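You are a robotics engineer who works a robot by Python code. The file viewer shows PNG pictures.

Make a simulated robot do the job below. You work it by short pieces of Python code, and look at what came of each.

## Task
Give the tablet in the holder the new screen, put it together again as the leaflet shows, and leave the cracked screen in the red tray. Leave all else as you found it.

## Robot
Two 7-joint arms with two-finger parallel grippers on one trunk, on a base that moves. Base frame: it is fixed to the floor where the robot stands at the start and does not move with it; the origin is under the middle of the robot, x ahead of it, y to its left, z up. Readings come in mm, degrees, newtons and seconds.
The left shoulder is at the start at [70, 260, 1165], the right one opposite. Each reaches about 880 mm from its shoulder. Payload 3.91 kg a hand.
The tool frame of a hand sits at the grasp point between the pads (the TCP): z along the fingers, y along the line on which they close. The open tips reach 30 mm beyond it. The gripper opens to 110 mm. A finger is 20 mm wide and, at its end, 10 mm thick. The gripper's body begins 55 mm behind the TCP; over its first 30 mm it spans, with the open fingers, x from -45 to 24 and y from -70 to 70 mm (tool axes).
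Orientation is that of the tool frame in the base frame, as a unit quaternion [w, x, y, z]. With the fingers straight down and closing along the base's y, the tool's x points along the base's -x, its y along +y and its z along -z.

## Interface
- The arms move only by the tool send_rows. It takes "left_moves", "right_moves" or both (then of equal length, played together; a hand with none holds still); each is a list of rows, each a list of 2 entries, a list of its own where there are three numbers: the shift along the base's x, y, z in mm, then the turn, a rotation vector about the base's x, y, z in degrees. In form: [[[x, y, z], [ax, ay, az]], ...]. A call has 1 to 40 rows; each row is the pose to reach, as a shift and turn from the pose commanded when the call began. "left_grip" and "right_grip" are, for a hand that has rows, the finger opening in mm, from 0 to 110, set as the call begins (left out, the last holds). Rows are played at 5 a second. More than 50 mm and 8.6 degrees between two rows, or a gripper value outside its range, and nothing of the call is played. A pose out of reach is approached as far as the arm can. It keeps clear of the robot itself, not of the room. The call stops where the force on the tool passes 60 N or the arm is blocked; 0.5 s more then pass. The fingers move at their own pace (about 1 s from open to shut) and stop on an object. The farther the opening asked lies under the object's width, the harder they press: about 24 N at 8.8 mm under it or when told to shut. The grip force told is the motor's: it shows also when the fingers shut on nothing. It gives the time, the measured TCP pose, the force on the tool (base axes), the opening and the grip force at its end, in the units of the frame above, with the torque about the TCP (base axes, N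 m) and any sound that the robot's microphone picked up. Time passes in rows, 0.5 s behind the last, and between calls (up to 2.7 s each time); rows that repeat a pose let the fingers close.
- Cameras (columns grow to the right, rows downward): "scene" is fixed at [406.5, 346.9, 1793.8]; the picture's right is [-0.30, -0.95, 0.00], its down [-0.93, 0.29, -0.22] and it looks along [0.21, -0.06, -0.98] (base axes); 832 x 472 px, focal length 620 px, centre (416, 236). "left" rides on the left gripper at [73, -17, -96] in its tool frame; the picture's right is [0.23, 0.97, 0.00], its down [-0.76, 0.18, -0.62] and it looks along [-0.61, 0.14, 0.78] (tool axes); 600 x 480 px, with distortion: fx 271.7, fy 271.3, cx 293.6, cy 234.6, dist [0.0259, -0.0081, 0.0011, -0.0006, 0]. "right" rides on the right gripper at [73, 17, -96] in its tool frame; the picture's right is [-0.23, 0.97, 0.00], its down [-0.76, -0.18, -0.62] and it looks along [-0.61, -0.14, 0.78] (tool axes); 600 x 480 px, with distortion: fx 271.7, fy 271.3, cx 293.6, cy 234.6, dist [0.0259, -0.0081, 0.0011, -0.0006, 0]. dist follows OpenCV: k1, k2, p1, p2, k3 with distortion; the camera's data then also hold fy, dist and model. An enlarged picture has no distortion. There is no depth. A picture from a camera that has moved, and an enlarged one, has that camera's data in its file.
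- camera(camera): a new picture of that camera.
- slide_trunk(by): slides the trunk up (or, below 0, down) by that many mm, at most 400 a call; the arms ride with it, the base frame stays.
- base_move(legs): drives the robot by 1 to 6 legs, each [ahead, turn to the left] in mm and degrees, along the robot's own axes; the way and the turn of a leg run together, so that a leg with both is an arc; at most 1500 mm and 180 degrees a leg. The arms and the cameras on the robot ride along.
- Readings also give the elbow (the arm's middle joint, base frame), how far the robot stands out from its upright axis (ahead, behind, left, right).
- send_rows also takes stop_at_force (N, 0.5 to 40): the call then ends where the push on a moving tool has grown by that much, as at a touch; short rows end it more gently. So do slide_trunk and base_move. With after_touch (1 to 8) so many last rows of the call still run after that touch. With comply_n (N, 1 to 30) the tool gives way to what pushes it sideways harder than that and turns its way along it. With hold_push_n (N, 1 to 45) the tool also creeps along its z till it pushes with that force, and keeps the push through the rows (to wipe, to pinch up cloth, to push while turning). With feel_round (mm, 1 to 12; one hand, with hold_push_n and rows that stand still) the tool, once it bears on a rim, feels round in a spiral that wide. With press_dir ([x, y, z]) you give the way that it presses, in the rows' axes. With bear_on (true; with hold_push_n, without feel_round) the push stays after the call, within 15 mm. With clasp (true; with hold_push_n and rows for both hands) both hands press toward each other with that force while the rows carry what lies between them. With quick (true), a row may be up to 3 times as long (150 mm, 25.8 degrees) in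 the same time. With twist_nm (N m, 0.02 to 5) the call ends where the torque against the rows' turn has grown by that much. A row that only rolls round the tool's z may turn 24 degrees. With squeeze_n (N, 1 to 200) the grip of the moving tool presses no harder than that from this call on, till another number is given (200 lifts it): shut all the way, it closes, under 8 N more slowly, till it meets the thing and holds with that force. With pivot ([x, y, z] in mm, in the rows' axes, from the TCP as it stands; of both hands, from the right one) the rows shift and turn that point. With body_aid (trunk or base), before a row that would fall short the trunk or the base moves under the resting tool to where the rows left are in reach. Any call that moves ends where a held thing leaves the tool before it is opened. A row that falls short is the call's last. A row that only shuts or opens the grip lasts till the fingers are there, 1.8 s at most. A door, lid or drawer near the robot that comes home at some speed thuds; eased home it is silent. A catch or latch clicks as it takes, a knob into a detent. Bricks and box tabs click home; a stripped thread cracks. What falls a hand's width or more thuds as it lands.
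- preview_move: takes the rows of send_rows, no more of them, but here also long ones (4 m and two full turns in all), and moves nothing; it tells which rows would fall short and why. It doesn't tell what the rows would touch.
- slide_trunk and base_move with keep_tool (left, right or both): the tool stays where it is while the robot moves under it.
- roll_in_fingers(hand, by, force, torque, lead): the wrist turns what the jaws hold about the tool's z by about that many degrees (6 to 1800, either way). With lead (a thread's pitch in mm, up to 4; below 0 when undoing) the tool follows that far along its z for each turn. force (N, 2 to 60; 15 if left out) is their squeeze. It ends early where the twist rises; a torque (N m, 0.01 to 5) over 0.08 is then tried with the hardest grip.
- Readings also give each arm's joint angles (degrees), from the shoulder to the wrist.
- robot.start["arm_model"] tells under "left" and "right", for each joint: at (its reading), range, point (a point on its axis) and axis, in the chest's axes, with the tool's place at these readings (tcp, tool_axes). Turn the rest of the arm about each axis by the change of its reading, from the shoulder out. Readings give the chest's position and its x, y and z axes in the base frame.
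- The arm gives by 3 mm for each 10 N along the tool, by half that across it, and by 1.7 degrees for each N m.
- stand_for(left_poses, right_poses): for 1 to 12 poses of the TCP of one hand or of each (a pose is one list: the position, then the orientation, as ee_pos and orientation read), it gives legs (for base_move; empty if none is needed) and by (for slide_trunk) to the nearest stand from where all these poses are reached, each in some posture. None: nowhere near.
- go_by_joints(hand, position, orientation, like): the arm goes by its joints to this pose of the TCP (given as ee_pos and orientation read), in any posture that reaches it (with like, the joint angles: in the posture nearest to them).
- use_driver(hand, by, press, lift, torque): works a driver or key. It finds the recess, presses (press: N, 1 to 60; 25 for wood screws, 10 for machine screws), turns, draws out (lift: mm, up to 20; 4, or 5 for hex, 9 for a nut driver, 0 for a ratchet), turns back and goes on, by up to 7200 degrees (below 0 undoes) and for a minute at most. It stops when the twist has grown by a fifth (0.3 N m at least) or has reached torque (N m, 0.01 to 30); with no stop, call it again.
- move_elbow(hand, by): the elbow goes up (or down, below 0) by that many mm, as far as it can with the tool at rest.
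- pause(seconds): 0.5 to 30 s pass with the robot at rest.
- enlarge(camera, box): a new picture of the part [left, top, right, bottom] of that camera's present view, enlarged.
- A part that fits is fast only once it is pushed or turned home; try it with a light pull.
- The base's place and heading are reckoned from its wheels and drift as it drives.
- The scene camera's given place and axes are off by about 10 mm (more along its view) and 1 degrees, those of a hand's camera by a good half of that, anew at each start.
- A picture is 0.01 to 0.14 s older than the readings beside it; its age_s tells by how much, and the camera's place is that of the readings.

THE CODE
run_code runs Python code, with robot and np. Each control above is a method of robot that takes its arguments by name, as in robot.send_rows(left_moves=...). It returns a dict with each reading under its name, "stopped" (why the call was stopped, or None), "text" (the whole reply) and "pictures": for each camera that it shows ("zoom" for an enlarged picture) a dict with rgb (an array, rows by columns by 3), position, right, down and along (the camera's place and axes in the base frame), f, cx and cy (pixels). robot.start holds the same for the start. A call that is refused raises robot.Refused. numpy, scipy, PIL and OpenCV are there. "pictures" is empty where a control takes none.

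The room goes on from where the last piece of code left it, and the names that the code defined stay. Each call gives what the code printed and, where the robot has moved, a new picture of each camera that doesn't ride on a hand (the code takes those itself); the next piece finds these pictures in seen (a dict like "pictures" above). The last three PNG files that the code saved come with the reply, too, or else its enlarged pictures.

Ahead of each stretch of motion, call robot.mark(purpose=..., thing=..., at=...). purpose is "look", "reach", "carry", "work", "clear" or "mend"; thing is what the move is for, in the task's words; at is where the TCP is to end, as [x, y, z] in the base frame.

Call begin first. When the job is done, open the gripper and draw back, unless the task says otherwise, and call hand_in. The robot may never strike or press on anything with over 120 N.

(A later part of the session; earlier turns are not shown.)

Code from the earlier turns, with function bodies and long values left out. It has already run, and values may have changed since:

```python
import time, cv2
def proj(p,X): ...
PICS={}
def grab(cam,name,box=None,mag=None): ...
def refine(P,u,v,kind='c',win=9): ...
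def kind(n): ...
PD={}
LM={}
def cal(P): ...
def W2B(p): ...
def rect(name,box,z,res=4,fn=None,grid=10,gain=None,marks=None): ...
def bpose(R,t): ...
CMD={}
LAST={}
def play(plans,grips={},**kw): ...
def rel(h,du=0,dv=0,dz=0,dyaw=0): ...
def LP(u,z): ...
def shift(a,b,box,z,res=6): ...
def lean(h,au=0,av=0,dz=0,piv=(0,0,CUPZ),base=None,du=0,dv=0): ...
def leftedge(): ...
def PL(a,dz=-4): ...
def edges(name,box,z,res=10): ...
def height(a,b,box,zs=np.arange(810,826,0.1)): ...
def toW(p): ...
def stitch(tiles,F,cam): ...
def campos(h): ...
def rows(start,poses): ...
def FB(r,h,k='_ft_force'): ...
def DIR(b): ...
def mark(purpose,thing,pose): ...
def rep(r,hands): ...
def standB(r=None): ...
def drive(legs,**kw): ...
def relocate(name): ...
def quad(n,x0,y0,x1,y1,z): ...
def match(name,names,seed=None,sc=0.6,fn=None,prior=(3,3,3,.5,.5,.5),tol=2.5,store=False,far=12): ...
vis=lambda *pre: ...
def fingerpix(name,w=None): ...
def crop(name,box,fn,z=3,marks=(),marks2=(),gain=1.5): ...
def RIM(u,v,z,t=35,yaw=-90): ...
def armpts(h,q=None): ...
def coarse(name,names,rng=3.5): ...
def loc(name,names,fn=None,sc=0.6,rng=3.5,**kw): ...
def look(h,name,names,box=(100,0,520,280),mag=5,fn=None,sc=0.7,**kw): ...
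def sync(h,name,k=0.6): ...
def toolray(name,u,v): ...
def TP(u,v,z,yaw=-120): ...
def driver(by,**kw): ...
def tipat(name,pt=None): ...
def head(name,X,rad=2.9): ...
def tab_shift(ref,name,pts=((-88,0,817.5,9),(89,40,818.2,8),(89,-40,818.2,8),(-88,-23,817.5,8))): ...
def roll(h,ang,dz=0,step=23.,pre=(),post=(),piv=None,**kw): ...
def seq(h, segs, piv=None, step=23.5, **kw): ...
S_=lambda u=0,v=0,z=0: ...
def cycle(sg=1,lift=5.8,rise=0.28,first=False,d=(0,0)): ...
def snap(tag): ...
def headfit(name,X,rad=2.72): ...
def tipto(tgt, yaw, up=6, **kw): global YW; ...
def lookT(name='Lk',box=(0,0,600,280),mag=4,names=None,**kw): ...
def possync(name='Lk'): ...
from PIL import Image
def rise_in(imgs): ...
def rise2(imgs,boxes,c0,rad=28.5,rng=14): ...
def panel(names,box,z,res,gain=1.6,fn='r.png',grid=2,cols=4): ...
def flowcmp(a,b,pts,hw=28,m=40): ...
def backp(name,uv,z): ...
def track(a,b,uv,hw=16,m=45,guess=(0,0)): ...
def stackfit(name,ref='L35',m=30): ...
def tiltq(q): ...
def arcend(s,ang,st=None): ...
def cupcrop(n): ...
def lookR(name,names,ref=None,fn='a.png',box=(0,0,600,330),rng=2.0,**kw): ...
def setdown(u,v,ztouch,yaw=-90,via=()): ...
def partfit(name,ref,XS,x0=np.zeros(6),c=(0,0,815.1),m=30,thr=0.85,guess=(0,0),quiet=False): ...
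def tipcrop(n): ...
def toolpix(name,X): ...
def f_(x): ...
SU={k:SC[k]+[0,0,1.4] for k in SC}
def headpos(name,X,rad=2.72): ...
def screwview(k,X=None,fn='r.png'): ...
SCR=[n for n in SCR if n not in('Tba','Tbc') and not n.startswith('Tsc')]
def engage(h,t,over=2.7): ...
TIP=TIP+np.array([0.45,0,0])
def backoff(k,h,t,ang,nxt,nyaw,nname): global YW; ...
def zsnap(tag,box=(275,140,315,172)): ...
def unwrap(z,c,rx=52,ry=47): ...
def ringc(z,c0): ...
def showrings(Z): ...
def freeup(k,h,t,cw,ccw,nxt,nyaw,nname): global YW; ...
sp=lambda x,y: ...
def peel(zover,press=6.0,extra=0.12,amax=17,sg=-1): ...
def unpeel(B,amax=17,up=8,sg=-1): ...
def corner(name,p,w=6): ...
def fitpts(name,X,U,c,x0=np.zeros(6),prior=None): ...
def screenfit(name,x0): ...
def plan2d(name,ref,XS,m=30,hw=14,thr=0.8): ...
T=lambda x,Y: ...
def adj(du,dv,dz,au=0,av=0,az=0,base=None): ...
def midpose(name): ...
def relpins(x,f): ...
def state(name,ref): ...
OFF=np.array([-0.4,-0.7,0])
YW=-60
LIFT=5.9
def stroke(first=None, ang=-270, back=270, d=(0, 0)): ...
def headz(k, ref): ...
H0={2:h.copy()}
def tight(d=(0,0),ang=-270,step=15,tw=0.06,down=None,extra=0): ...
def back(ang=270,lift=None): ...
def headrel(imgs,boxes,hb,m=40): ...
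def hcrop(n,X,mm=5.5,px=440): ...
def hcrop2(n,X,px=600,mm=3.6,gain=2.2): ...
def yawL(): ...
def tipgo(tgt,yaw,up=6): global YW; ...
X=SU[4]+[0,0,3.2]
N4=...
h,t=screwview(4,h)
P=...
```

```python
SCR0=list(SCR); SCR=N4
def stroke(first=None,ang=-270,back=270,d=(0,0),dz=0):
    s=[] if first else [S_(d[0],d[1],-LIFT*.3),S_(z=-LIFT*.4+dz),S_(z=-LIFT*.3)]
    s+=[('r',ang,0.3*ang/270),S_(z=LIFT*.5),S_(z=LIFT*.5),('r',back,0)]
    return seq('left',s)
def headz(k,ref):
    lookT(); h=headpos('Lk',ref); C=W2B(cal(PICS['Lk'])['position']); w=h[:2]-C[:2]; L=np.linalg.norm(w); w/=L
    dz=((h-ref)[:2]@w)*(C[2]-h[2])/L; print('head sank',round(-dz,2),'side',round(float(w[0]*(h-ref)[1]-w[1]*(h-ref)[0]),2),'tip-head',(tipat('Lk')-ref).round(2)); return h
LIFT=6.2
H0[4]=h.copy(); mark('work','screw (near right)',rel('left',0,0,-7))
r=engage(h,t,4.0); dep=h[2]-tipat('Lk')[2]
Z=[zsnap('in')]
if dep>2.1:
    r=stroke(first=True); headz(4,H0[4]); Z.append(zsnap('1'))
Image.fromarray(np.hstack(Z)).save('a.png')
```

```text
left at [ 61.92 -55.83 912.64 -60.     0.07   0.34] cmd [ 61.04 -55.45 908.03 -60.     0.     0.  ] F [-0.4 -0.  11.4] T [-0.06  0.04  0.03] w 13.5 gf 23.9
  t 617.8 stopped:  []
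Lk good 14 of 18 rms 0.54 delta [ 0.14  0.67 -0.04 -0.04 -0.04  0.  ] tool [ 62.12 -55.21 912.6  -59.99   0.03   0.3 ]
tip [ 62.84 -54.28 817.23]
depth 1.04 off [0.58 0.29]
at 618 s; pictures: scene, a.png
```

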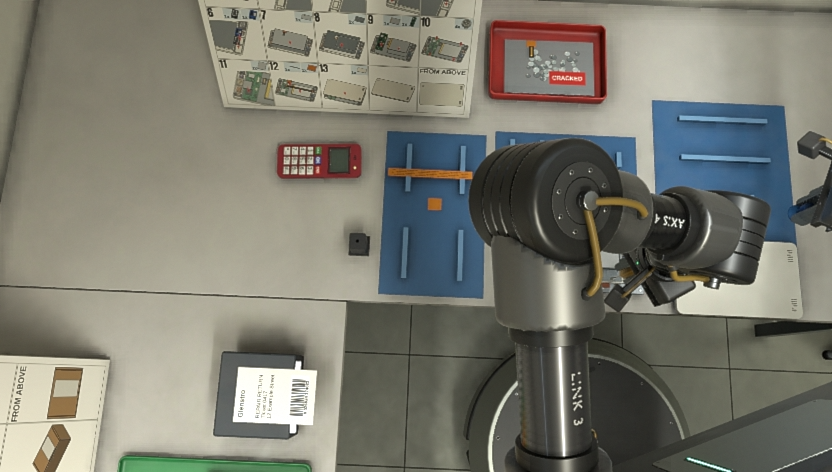

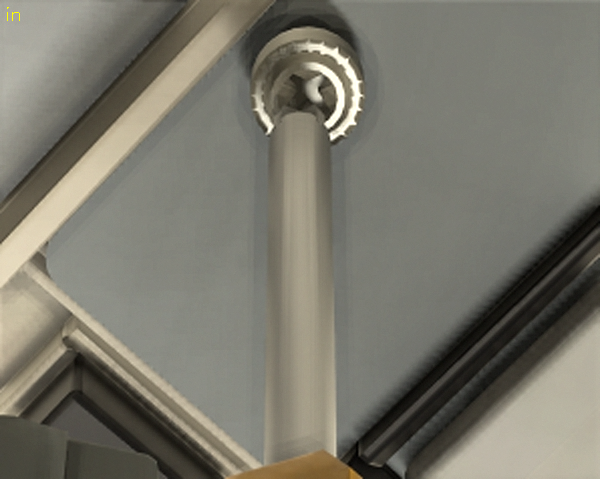

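```python
h,t=screwview(4,H0[4]); d=(h-t)[:2]*1.1
r=seq('left',[S_(z=2),S_(d[0]*.6,d[1]*.6,1.8),S_(d[0]*.4,d[1]*.4,-0.8),S_(z=-1.5),S_(z=-1.5)])
lookT(); print('depth',round(H0[4][2]-tipat('Lk')[2],2),(tipat('Lk')-H0[4]).round(2)); Z=[zsnap('in')]; Image.fromarray(Z[0]).save('a.png')
```

```text
head [ 62.26 -54.63] 62.5
head - tip [-0.58 -0.36  1.04]
left at [ 59.97 -56.58 909.97 -60.13  -0.17   0.3 ] cmd [ 60.4  -55.84 908.03 -60.     0.     0.  ] F [-0.2 -0.5  8.1] T [-0.11  0.09 -0.03] w 13.5 gf 24.3
  t 619.0 stopped:  []
Lk good 13 of 16 rms 0.54 delta [ 1.12  1.18  1.33  0.02 -0.01  0.08] tool [ 61.03 -55.29 911.32 -60.05  -0.15   0.29]
tip [ 61.77 -54.66 815.95]
depth 2.32 [-0.49 -0.09 -2.32]
at 619 s; pictures: scene, r.png, a.png
```

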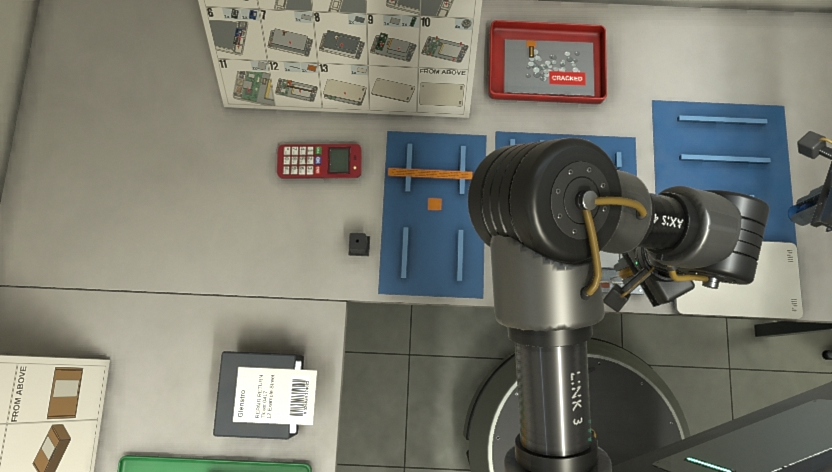

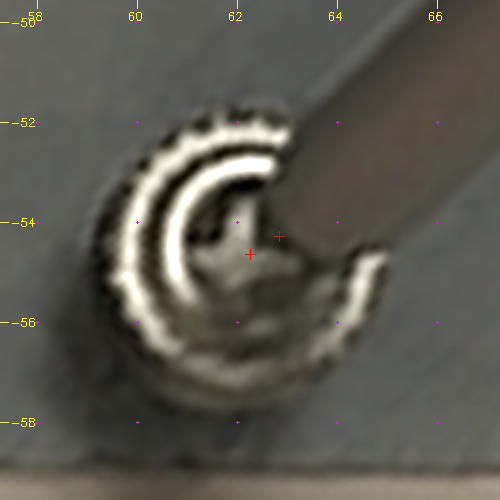

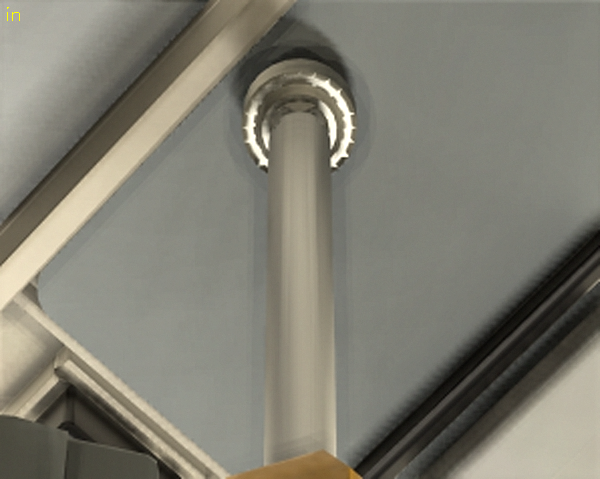

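```python
def run5(k,E,n=5,first=True,ang0=-270):
    # E: where the tip sat when engaged; keep the hovering tip over it
    Zs=[]
    for i in range(n):
        if i==0 and first: r=stroke(first=True,ang=ang0)
        else:
            e=(E-tipat('Lk'))[:2]; r=stroke(d=e*0.6 if np.hypot(*e)>0.25 else (0,0))
        if r['stopped']: break
        headz(k,H0[k]); Zs.append(zsnap(str(i+1)))
        if np.hypot(*(E-tipat('Lk'))[:2])>1.6: print('far off'); break
    return Zs
E4=tipat('Lk'); Z=run5(4,E4,3)
Image.fromarray(np.hstack([z[:300,150:550] for z in Z])).save('a.png')
```

```text
left at [ 60.95 -55.06 913.84 -60.08  -0.07   0.11] cmd [ 60.4  -55.84 913.93 -60.     0.     0.  ] F [-0.4  0.4 -0.4] T [-0.01  0.03 -0.01] w 13.5 gf 24.0
  t 625.1 stopped:  []
Lk good 13 of 16 rms 0.47 delta [-0.14  0.11  0.28 -0.05  0.03  0.08] tool [ 60.69 -54.97 914.04 -60.01  -0.13   0.14]
tip [ 61.69 -54.29 818.67]
head [ 62.26 -54.56] 63.0
head sank -0.0 side 0.0 tip-head [-0.58  0.27  0.4 ]
left at [ 61.82 -55.46 914.81 -60.    -0.07   0.34] cmd [ 60.45 -56.06 913.63 -60.     0.     0.  ] F [0.3 0.3 0.3] T [ 0.03  0.02 -0.01] w 13.5 gf 24.3
  t 631.8 stopped:  []
Lk good 14 of 18 rms 0.53 delta [-0.33  0.04 -0.36 -0.01 -0.03  0.04] tool [ 61.51 -55.41 914.47 -59.96  -0.09   0.31]
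tip [ 62.23 -54.67 819.1 ]
head [ 62.34 -54.49] 66.8
head sank -0.26 side -0.0 tip-head [-0.04 -0.11  0.83]
left at [ 60.82 -57.37 915.15 -59.95  -0.02   0.14] cmd [ 60.18 -56.05 913.33 -60.     0.     0.  ] F [-0.2  0.  -0.8] T [-0.03 -0.02 -0.02] w 13.5 gf 24.2
  t 638.5 stopped:  []
Lk good 14 of 18 rms 0.49 delta [ 0.22  1.59 -1.14 -0.01  0.01 -0.03] tool [ 61.04 -55.84 913.99 -59.98  -0.03   0.15]
tip [ 62.02 -55.01 818.62]
head [ 61.87 -54.59] 70.3
head sank 0.78 side 0.25 tip-head [-0.25 -0.45  0.35]
at 639 s; pictures: scene, a.png
```

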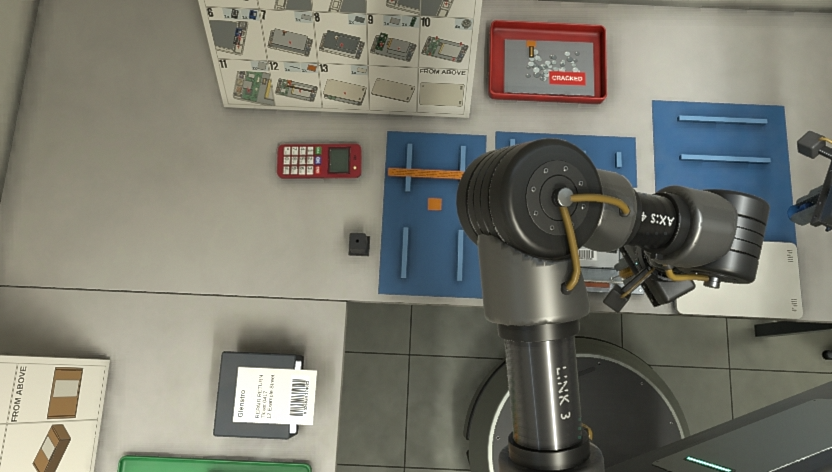

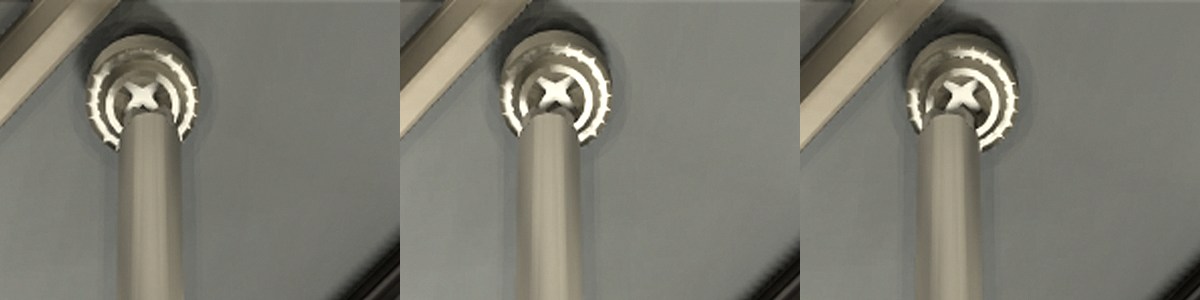

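```python
Image.fromarray(np.hstack(Z)).save('a.png')
o=headrel(Z,[(25,235,130,350),(360,400,450,440)],(235,26,360,92),m=24)
```

```text
[[0.0, 0.0], [0.0, 0.0]] head [0. 0.] 1.0 rel [0. 0.]
[[12.8, -1.6], [3.6, 6.0]] head [13.  -4.4] 0.87 rel [ 4.8 -6.6]
[[18.6, 3.6], [15.8, 6.0]] head [19.6 -1. ] 0.8 rel [ 2.4 -5.8]
at 639 s; pictures: a.png
```

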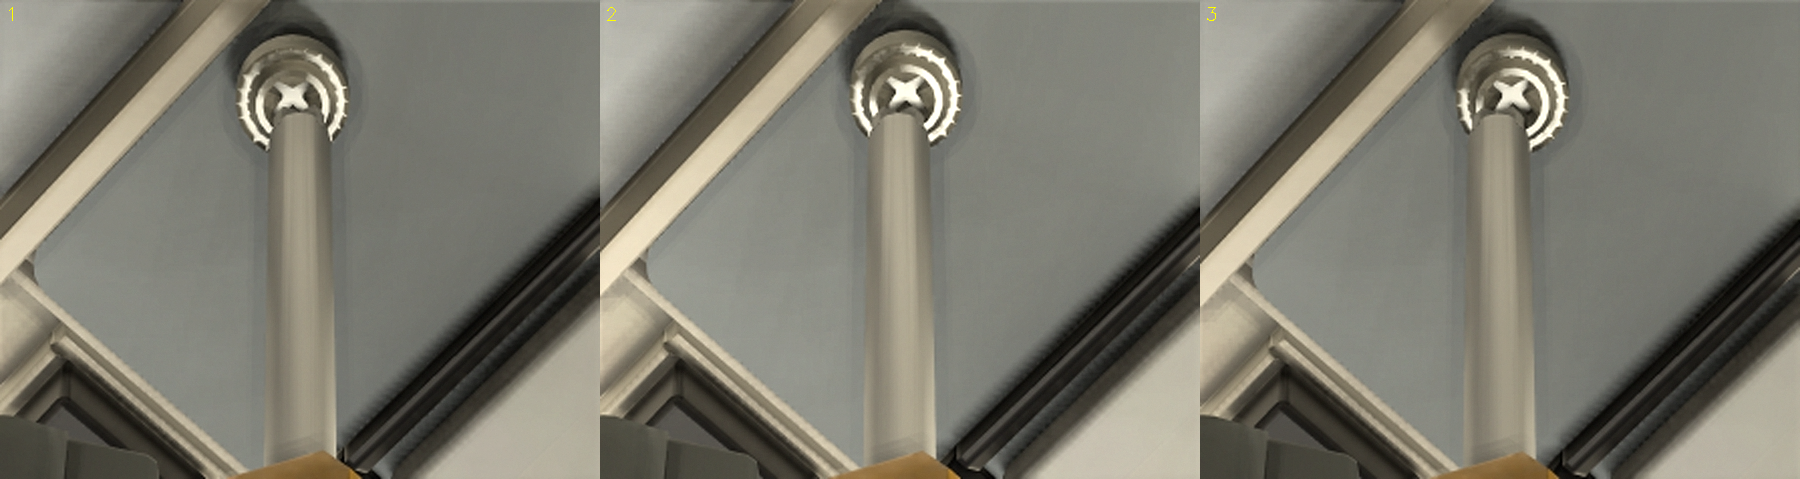

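```python
E4=E4+[-0.15,0.15,0]
Z+=run5(4,E4,2,first=False)
o=headrel(Z,[(25,235,130,350)],(235,26,360,92),m=24)
Image.fromarray(np.hstack([z[:300,150:550] for z in Z[-3:]])).save('a.png')
```

```text
left at [ 60.93 -55.49 913.88 -60.09   0.09   0.21] cmd [ 59.95 -55.75 913.03 -60.     0.     0.  ] F [ 0.  -0.1 -0.1] T [-0.01  0.02 -0.02] w 13.5 gf 23.9
  t 645.2 stopped:  []
Lk good 13 of 17 rms 0.48 delta [-0.04  0.39 -0.37 -0.03 -0.    0.07] tool [ 60.83 -55.08 913.49 -60.01   0.06   0.2 ]
tip [ 61.72 -54.1  818.12]
head [ 61.87 -54.65] 77.0
head sank 0.91 side 0.2 tip-head [-0.55  0.46 -0.15]
left at [ 60.46 -55.75 912.7  -59.85   0.01   0.12] cmd [ 59.89 -55.99 912.73 -60.     0.     0.  ] F [-0.3  0.6 -0.8] T [0.01 0.03 0.  ] w 13.5 gf 24.0
  t 652.1 stopped:  []
Lk good 13 of 16 rms 0.48 delta [ 0.27  0.87  0.56 -0.01  0.02 -0.02] tool [ 60.71 -54.91 913.23 -59.87  -0.     0.14]
tip [ 61.7  -54.03 817.86]
head [ 61.44 -54.71] 67.8
head sank 1.82 side 0.45 tip-head [-0.56  0.53 -0.41]
[[0.0, 0.0]] head [0. 0.] 1.0 rel [0. 0.]
[[12.8, -1.6]] head [13.  -4.4] 0.87 rel [ 0.2 -2.8]
[[18.6, 3.6]] head [19.6 -1. ] 0.8 rel [ 1.  -4.6]
[[0.2, 2.2]] head [ 1.  -5.8] 0.91 rel [ 0.8 -8. ]
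[[3.0, -1.2]] head [  5.2 -11.4] 0.81 rel [  2.2 -10.2]
at 652 s; pictures: scene, a.png
```

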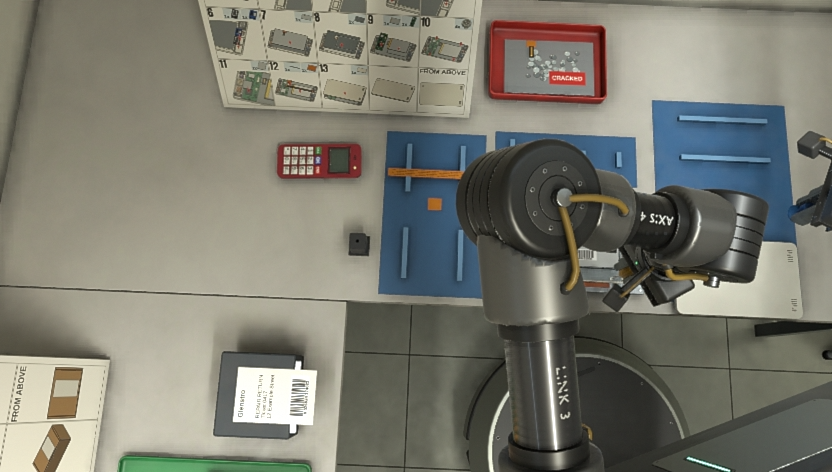

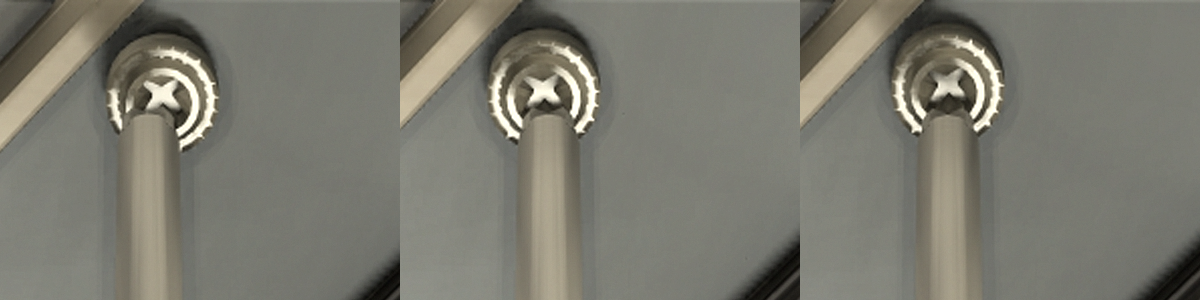

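```python
LAST.pop('heard',None)
a=tight((-0.18,-0.23),step=8.5,tw=0.04,extra=0.2)
print(LAST['stopped'],LAST['left_ft_torque'],LAST.get('heard'))
Image.fromarray(zsnap('6')).save('a.png')
```

```text
left at [ 63.99 -53.8  909.83  96.04  -0.2   -0.04] cmd [ 63.99 -53.8  909.83  96.04  -0.2   -0.04] F [-0.1  0.5  0.2] T [-0.03  0.01 -0.02] w 13.5 gf 24.0
  t 660.2 stopped: stopped in row 29 (left hand): the torque grew by the amount asked; the commanded pose is now the measured one []
turned -204.1
stopped in row 29 (left hand): the torque grew by the amount asked; the commanded pose is now the measured one [0.02, 0.03, -0.02] None
at 660 s; pictures: scene, a.png
```

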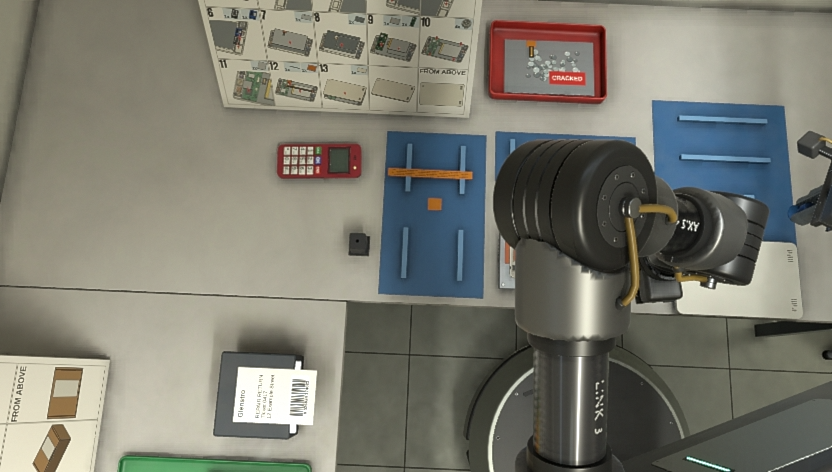

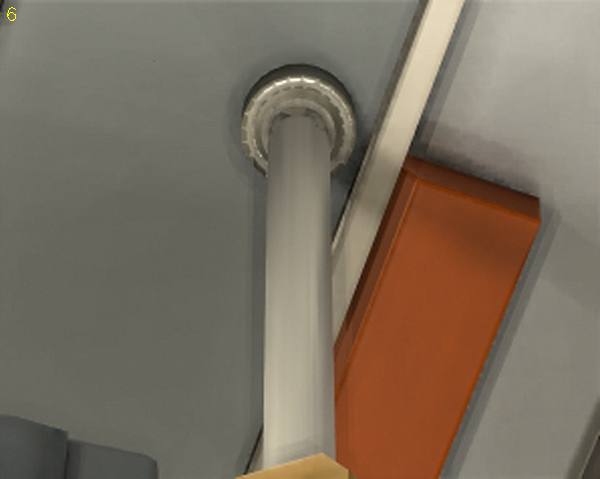

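```python
mark('clear','screw (near right)',rel('left',0,0,3))
z0=zsnap('6')
r=seq('left',[('r',3.5,0.3,6),S_(z=1.4),S_(z=1.4)])
Image.fromarray(np.hstack([z0,zsnap('out')])).save('a.png')
lookT(names=['oNR','oFR','hFR','hNR','B_NR','rB4a','rB4b','rB4c','rB4d','rB3a','rB3c','C_NL','r1c','r1d','r2c','r2d','s1','s2'],fn='b.png')
rect('S10',(57,49,67,59),818.3,50,'r.png',grid=2)
```

```text
left at [ 63.31 -53.36 911.36  99.15   0.    -0.12] cmd [ 63.97 -53.71 912.93  99.54  -0.2   -0.05] F [-0.1 -0.7 -0.1] T [-0.    0.03  0.01] w 13.5 gf 24.6
  t 661.3 stopped:  []
Lk good 6 of 6 rms 0.98 delta [ 0.16 -0.5   1.12 -0.05 -0.   -0.01] tool [ 63.47 -53.94 912.51  99.14  -0.05  -0.12]
tip [ 62.21 -54.42 817.14]
at 661 s; pictures: scene, a.png, b.png, r.png
```

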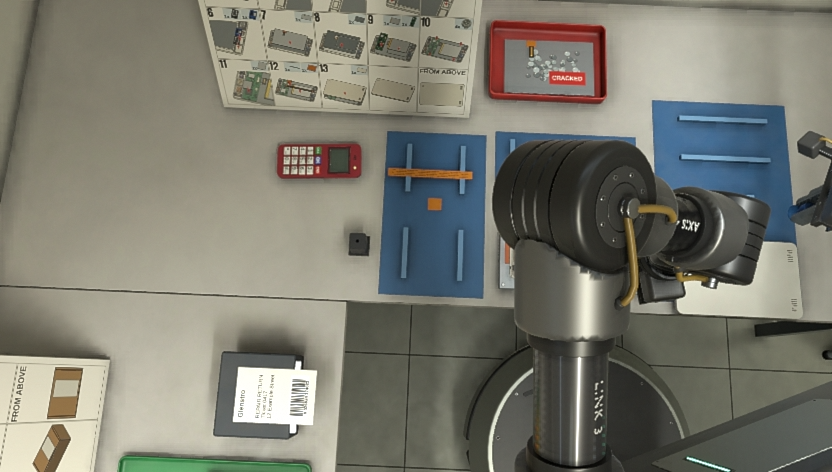

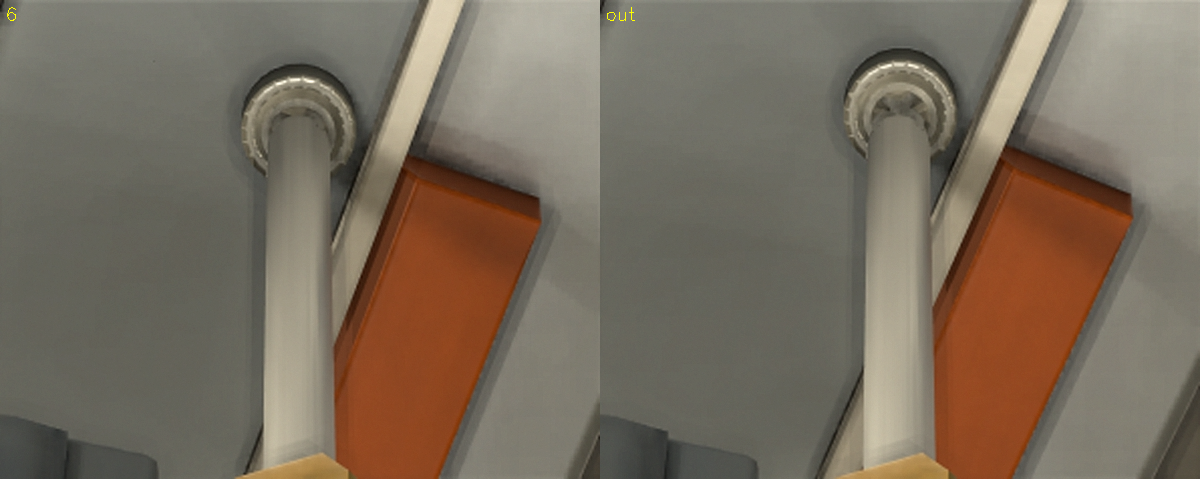

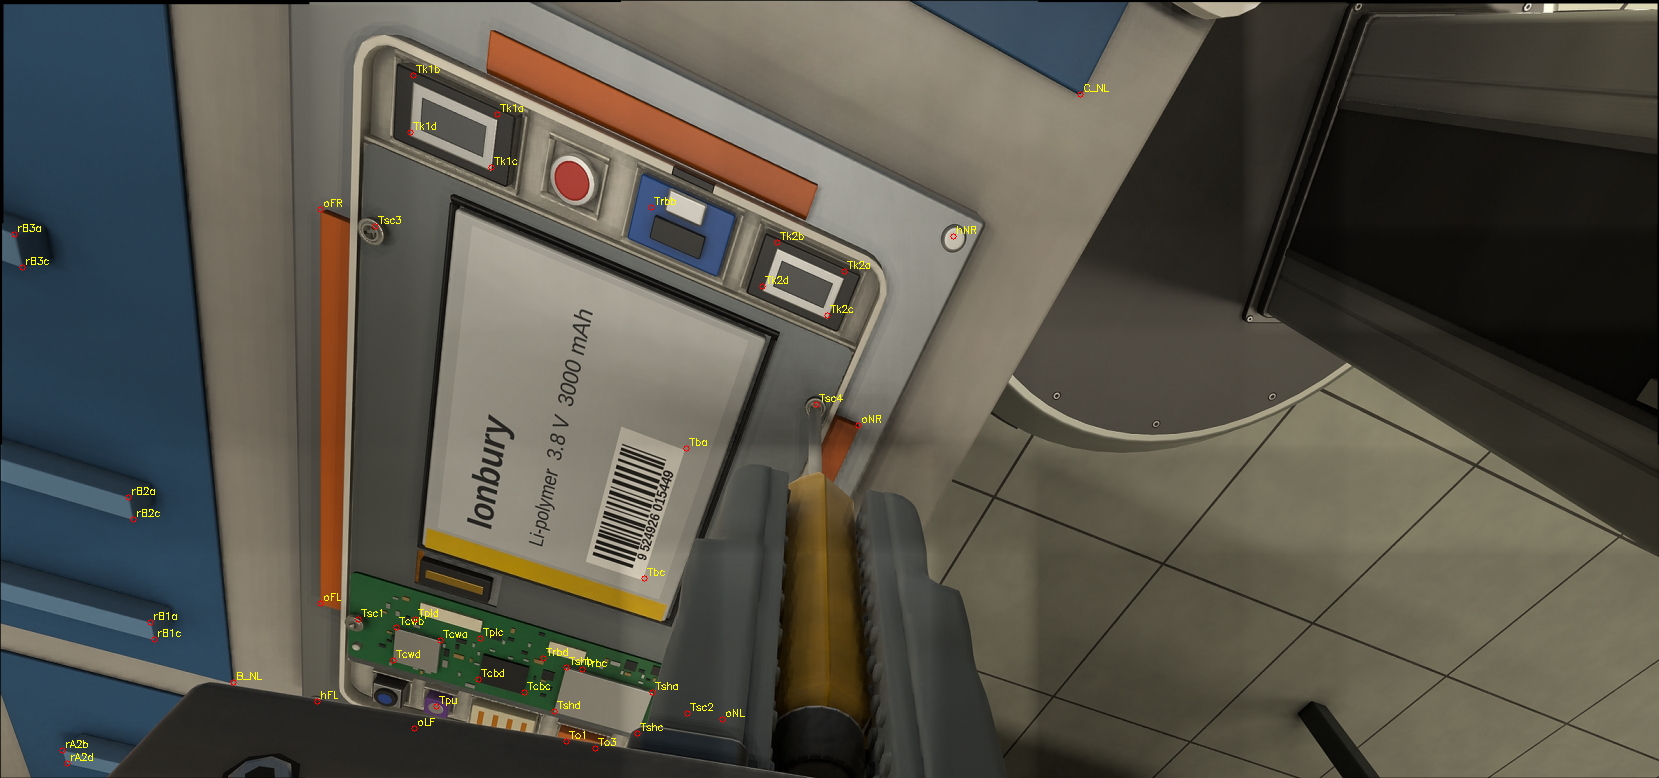

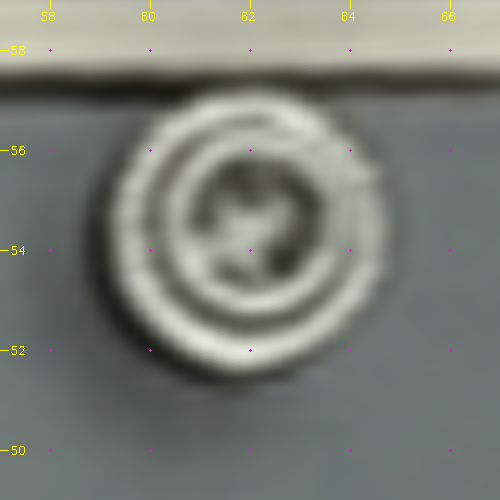

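```python
possync()
X=SU[3]+[-0.5,0,3.0]; mark('reach','screw (far right)',TP(*X,-15))
r=tipgo(X,-15,up=7)
N3=['oNR','hNR','C_NL','oFL','oFR','hFR','oNL','B_NR','r1c','r1d','r2c','r2d','s1','s2','rB3a','rB3c','rB2a','rB2c','rB1a','rB1c','rB4a','rB4c','B_NL','hFL']
SCR=N3; lookT(fn='a.png'); h=headpos('Lk',SU[3]); h,t=screwview(3,h)
```

```text
left at [ 62.83  52.52 916.95 -15.32  -0.21  -0.24] cmd [ 61.74  53.13 916.66 -15.     0.     0.  ] F [-0.8 -0.1  0. ] T [ 0.   -0.04  0.03] w 13.5 gf 24.2
  t 665.0 stopped:  []
[104.2, -9.3, -106.2, 91.4, -70.9, 13.8, 153.7] [220.0, -20.0]
Lk good 13 of 16 rms 0.81 delta [-1.25  0.76  0.53  0.01 -0.04 -0.03] tool [ 61.68  53.29 917.49 -15.35  -0.2   -0.28]
tip [ 62.4   54.45 822.12]
head [61.9  54.96] 78.6
head [61.9  54.96] 78.5
head - tip [-0.49  0.51 -3.82]
at 665 s; pictures: scene, a.png, r.png
```

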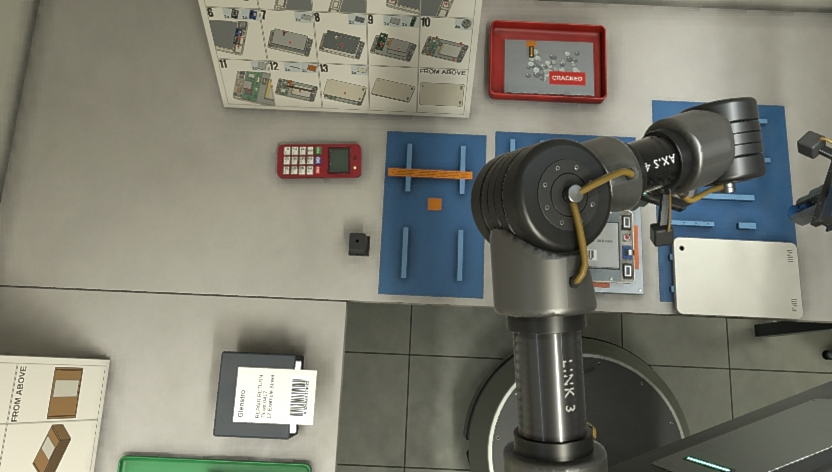

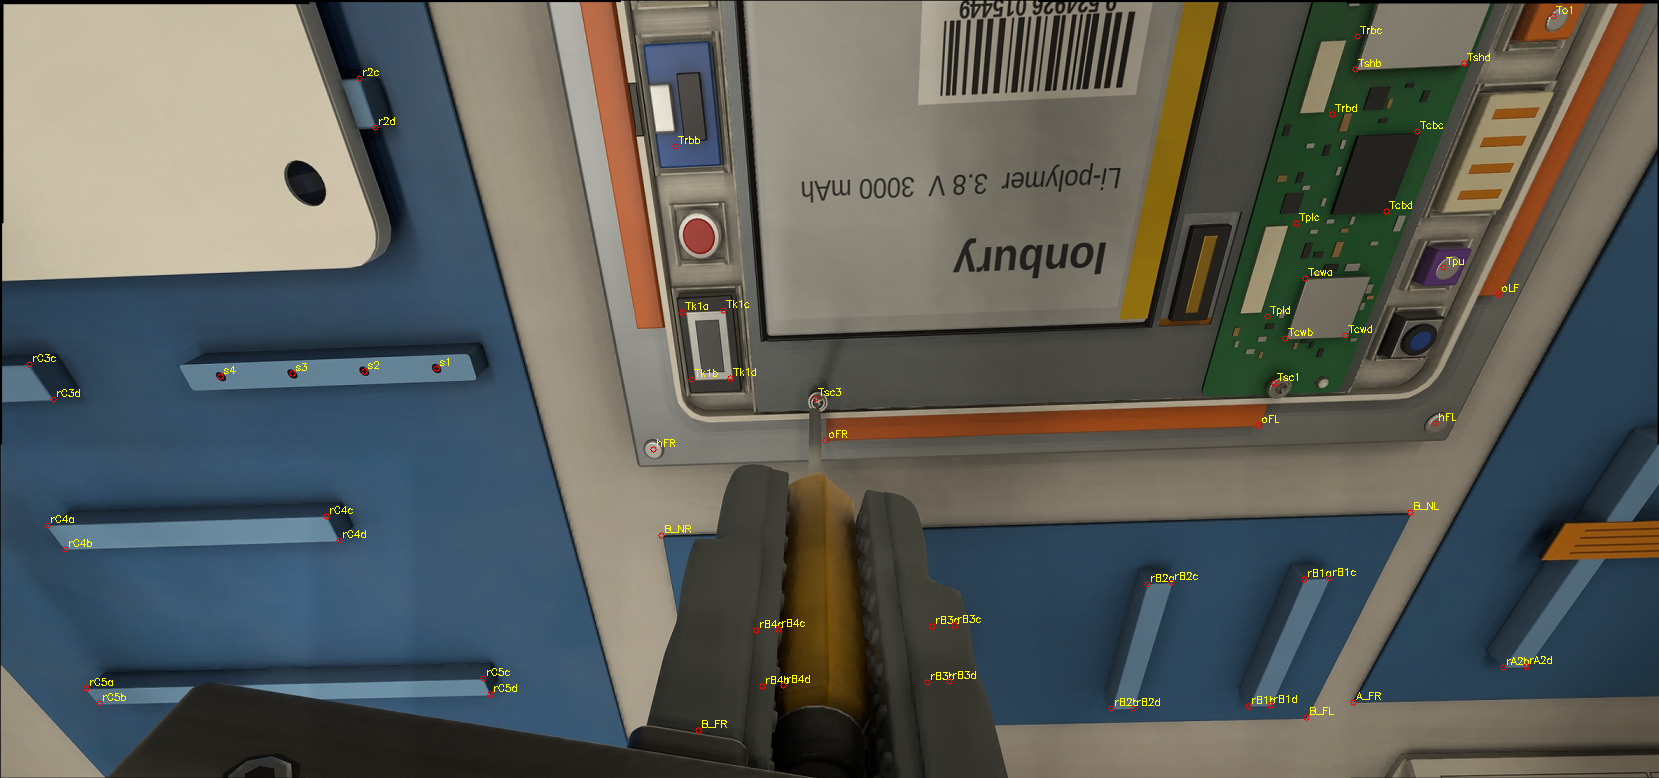

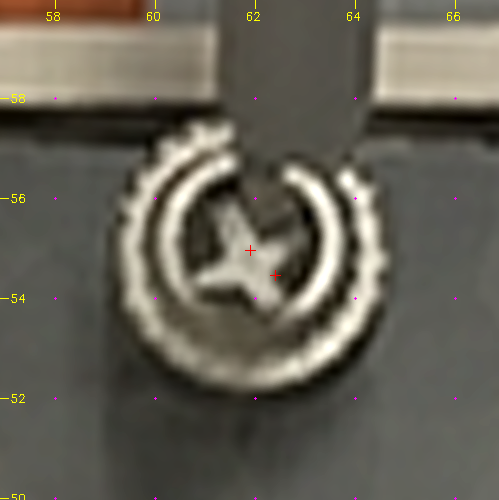

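```python
H0[3]=h.copy(); possync(); d=(h-t)[:2]+[-0.3,-0.2]; D=-(h-t)[2]+1.6+3.9
mark('work','screw (far right)',rel('left',0,0,-D))
r=seq('left',[S_(d[0],d[1],-0.5),('r',-19,-1.2,14),S_(z=-(D-1.7)*.27),S_(z=-(D-1.7)*.28),S_(z=-(D-1.7)*.25),S_(z=-(D-1.7)*.2)])
SCR=['oFL','oFR','hFR','r2c','r2d','s1','s2','s3','rC4c','rC4d','rB2a','rB2c','rB1a','rB1c','B_NL','hFL','oLF','oNR','hNR']
lookT(); print('depth',round(H0[3][2]-tipat('Lk')[2],2),(tipat('Lk')-H0[3]).round(2)); Z=[zsnap('in')]; Image.fromarray(Z[0]).save('a.png')
```

```text
left at [ 59.99  53.55 911.96 -34.14  -0.1    0.03] cmd [ 60.89  53.43 908.16 -34.     0.     0.  ] F [-0.2 -0.7 13.6] T [-0.05  0.07 -0.02] w 13.5 gf 23.7
  t 666.8 stopped:  []
Lk good 17 of 17 rms 0.83 delta [-0.15 -0.15  0.75  0.06 -0.05  0.01] tool [ 59.92  53.51 912.81 -34.14  -0.04  -0.02]
tip [ 60.67  54.78 817.44]
depth 0.86 [-1.24 -0.18 -0.86]
at 667 s; pictures: scene, a.png
```

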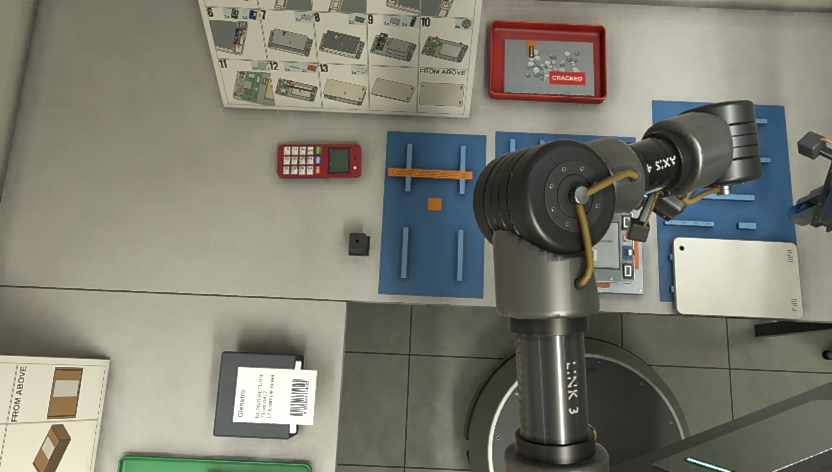

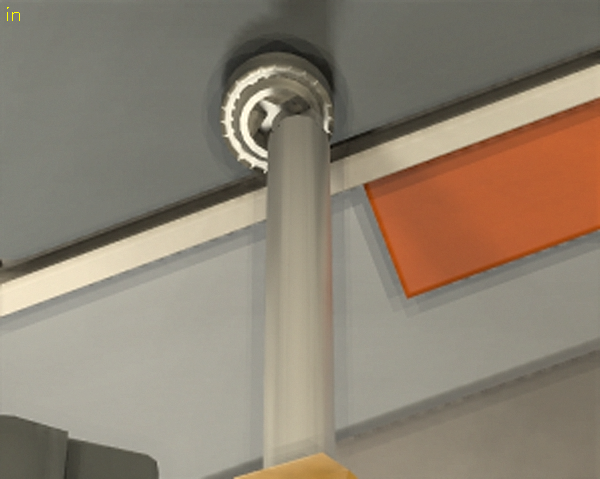

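```python
def recentre(d,k):
    r=seq('left',[S_(z=2.2),S_(d[0]*.6,d[1]*.6,2.0),S_(d[0]*.4,d[1]*.4,-0.8),S_(z=-1.7),S_(z=-1.7)])
    lookT(); dep=H0[k][2]-tipat('Lk')[2]; print('depth',round(dep,2),(tipat('Lk')-H0[k]).round(2)); return dep
dep=recentre((0.95,0.0),3); Z=[zsnap('in')]; Image.fromarray(Z[0]).save('a.png')
```

```text
left at [ 62.07  53.38 911.83 -34.09  -0.14  -0.01] cmd [ 61.84  53.43 908.16 -34.     0.     0.  ] F [-1.  -1.  10.9] T [-0.08  0.04  0.02] w 13.5 gf 23.6
  t 668.1 stopped:  []
Lk good 16 of 17 rms 0.71 delta [-1.07 -0.15 -0.57  0.05 -0.01  0.01] tool [ 61.    53.32 911.32 -34.09  -0.1   -0.02]
tip [ 61.76  54.49 815.96]
depth 2.34 [-0.15 -0.47 -2.34]
at 668 s; pictures: scene, a.png
```

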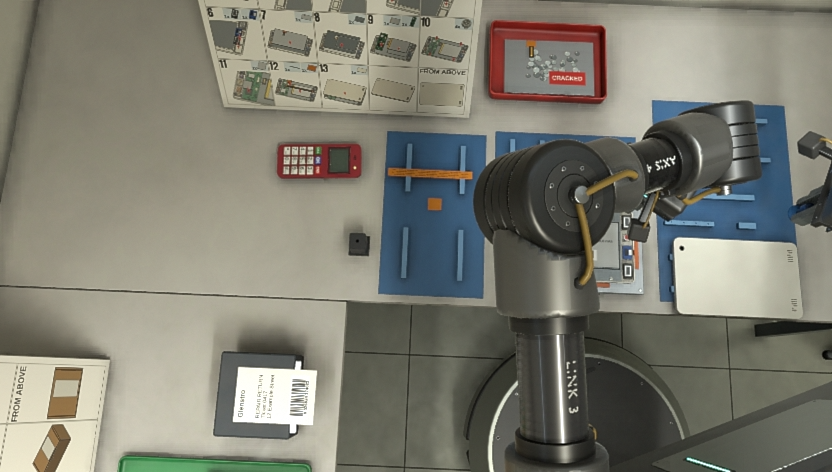

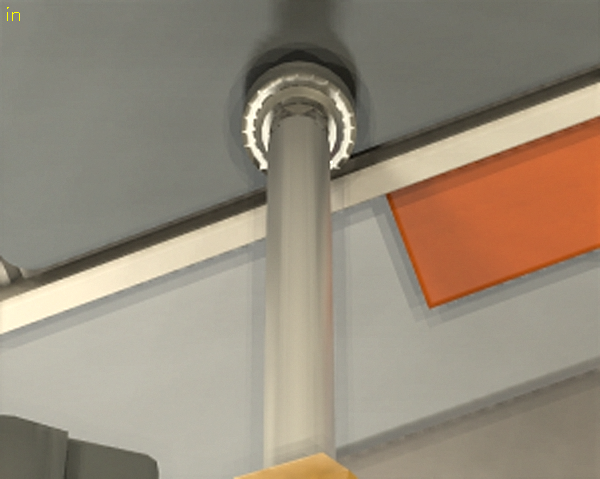

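```python
E3=tipat('Lk'); Z=run5(3,E3,3)
Image.fromarray(np.hstack(Z)).save('a.png')
```

```text
left at [ 60.06  52.33 914.21 -34.19   0.02  -0.18] cmd [ 61.84  53.43 914.06 -34.     0.     0.  ] F [-0.8 -0.9  0.1] T [ 0.01 -0.02  0.01] w 13.5 gf 23.5
  t 674.2 stopped:  []
Lk good 17 of 17 rms 0.9 delta [ 1.06  0.61 -0.66  0.05 -0.02  0.05] tool [ 61.1   53.05 913.62 -34.15   0.07  -0.2 ]
tip [ 62.16  54.49 818.27]
head [62.12 54.98] 73.9
head sank -0.26 side -0.2 tip-head [ 0.26 -0.46 -0.04]
left at [ 61.34  54.19 913.31 -34.22  -0.18  -0.06] cmd [ 61.6   53.42 913.76 -34.     0.     0.  ] F [ 1.1 -0.7 -0.4] T [ 0.02 -0.    0.01] w 13.5 gf 23.9
  t 681.0 stopped:  []
Lk good 15 of 17 rms 0.58 delta [-0.57  0.19  0.04 -0.01  0.01  0.04] tool [ 60.7   54.38 913.33 -34.18  -0.19  -0.05]
tip [ 61.51  55.38 817.97]
head [61.57 54.93] 78.4
head sank 0.39 side 0.3 tip-head [-0.39  0.43 -0.33]
left at [ 61.62  51.   911.83 -34.18  -0.12   0.05] cmd [ 61.75  52.88 913.46 -34.     0.     0.  ] F [-0.   0.1 -1.3] T [-0.03 -0.01  0.01] w 13.5 gf 23.5
  t 687.5 stopped:  []
Lk good 17 of 17 rms 0.91 delta [-0.77  1.45  0.22  0.08 -0.04 -0.  ] tool [ 60.92  52.59 912.17 -34.18  -0.04   0.01]
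tip [ 61.62  53.85 816.8 ]
head [61.68 54.67] 70.3
head sank 0.89 side 0.1 tip-head [-0.28 -1.11 -1.5 ]
at 688 s; pictures: scene, a.png
```

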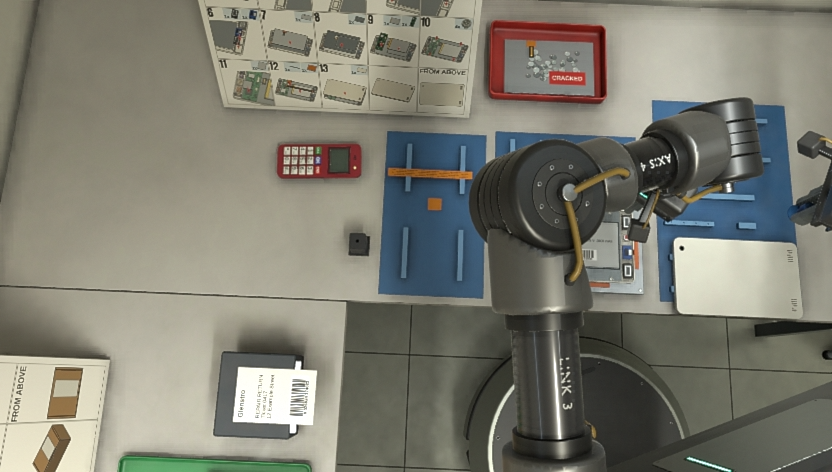

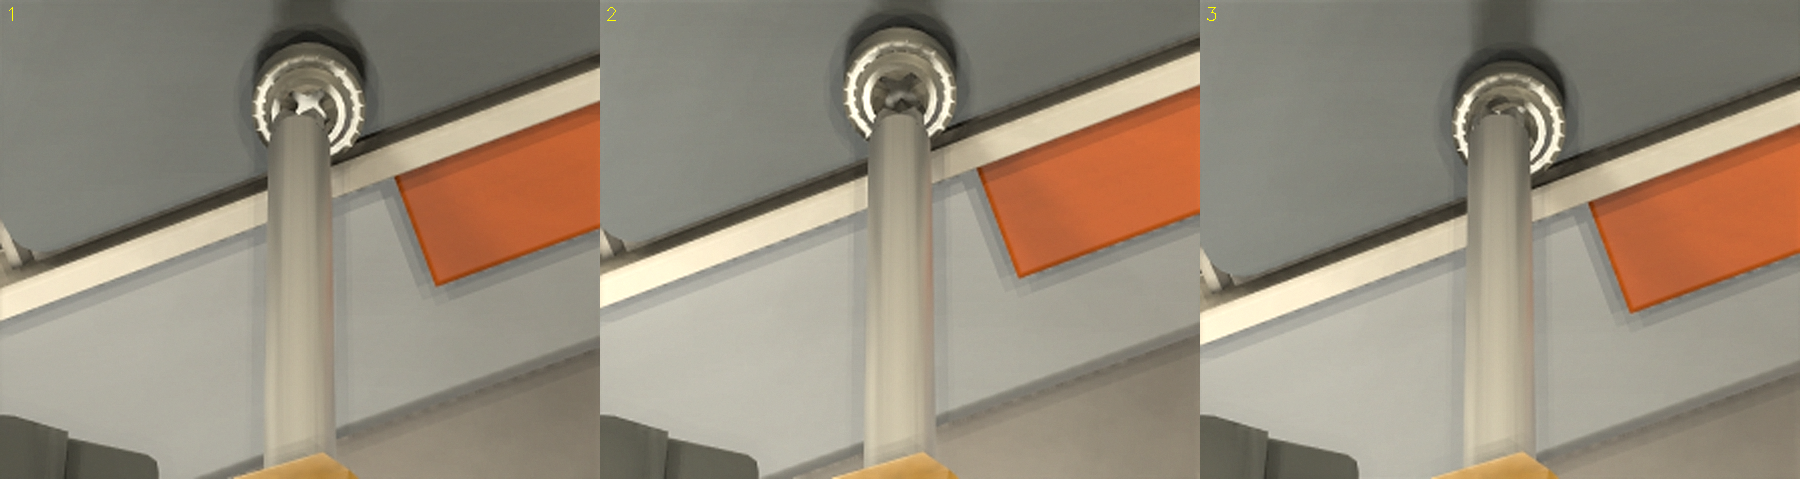

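```python
def rimrel(Zs,hb=(245,36,372,100),cols=(-100,110)):
    import io,contextlib
    with contextlib.redirect_stdout(io.StringIO()): o=headrel(Zs,[hb],hb,m=34)
    out=[]
    for z,s in zip(Zs,o):
        g=cv2.GaussianBlur(z[...,0].astype(np.float32),(0,0),1.0); ys=[]
        for c in cols:
            x=int(round(308+s[0]+c)); col=g[60:330,x-2:x+3].mean(1); d=np.diff(col); i=d.argmax(); f=0.5*(d[i-1]-d[i+1])/(d[i-1]-2*d[i]+d[i+1]); ys.append(60+i+f-(x-(308+s[0]+c))*-0.37)
        out.append(round(float(s[1]-np.mean(ys)),1))
    print('head over rim',np.round(np.array(out)-out[0],1)); return out
rimrel(Z)
```

```text
head over rim [ 0.  -3.9 -5.2]
at 688 s; pictures: none, as the robot has not moved
```

```python
LIFT=6.8
e=(E3-tipat('Lk'))[:2]; r=stroke(d=e*0.7,dz=0.6); headz(3,H0[3]); Z.append(zsnap('4'))
Z+=run5(3,E3,1,first=False); rimrel(Z)
Image.fromarray(np.hstack(Z[-3:])).save('a.png')
```

```text
left at [ 62.7   52.54 912.08 -34.12  -0.23   0.09] cmd [ 61.84  53.33 913.76 -34.     0.     0.  ] F [ 0.  -0.4 -0.8] T [0.01 0.   0.02] w 13.5 gf 24.1
  t 694.2 stopped:  []
Lk good 16 of 17 rms 0.73 delta [-0.59  0.61  0.19  0.07 -0.05  0.05] tool [ 62.13  53.29 912.38 -34.07  -0.16   0.05]
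tip [ 62.77  54.36 817.02]
head [61.84 54.5 ] 62.9
head sank 1.16 side -0.1 tip-head [ 0.87 -0.59 -1.28]
left at [ 60.49  52.18 912.04 -34.03  -0.13   0.01] cmd [ 61.23  53.41 913.46 -34.     0.     0.  ] F [0.3 0.2 0.1] T [ 0.   -0.01  0.  ] w 13.5 gf 24.0
  t 701.0 stopped:  []
Lk good 17 of 17 rms 0.94 delta [-0.12  1.3   0.89  0.09  0.    0.03] tool [ 60.32  53.65 913.04 -34.    -0.04   0.01]
tip [ 61.02  54.91 817.68]
head [61.37 54.58] 67.9
head sank 1.41 side 0.35 tip-head [-0.88 -0.04 -0.62]
head over rim [ 0.  -3.9 -5.2 -8.6 -9.7]
at 701 s; pictures: scene, a.png
```

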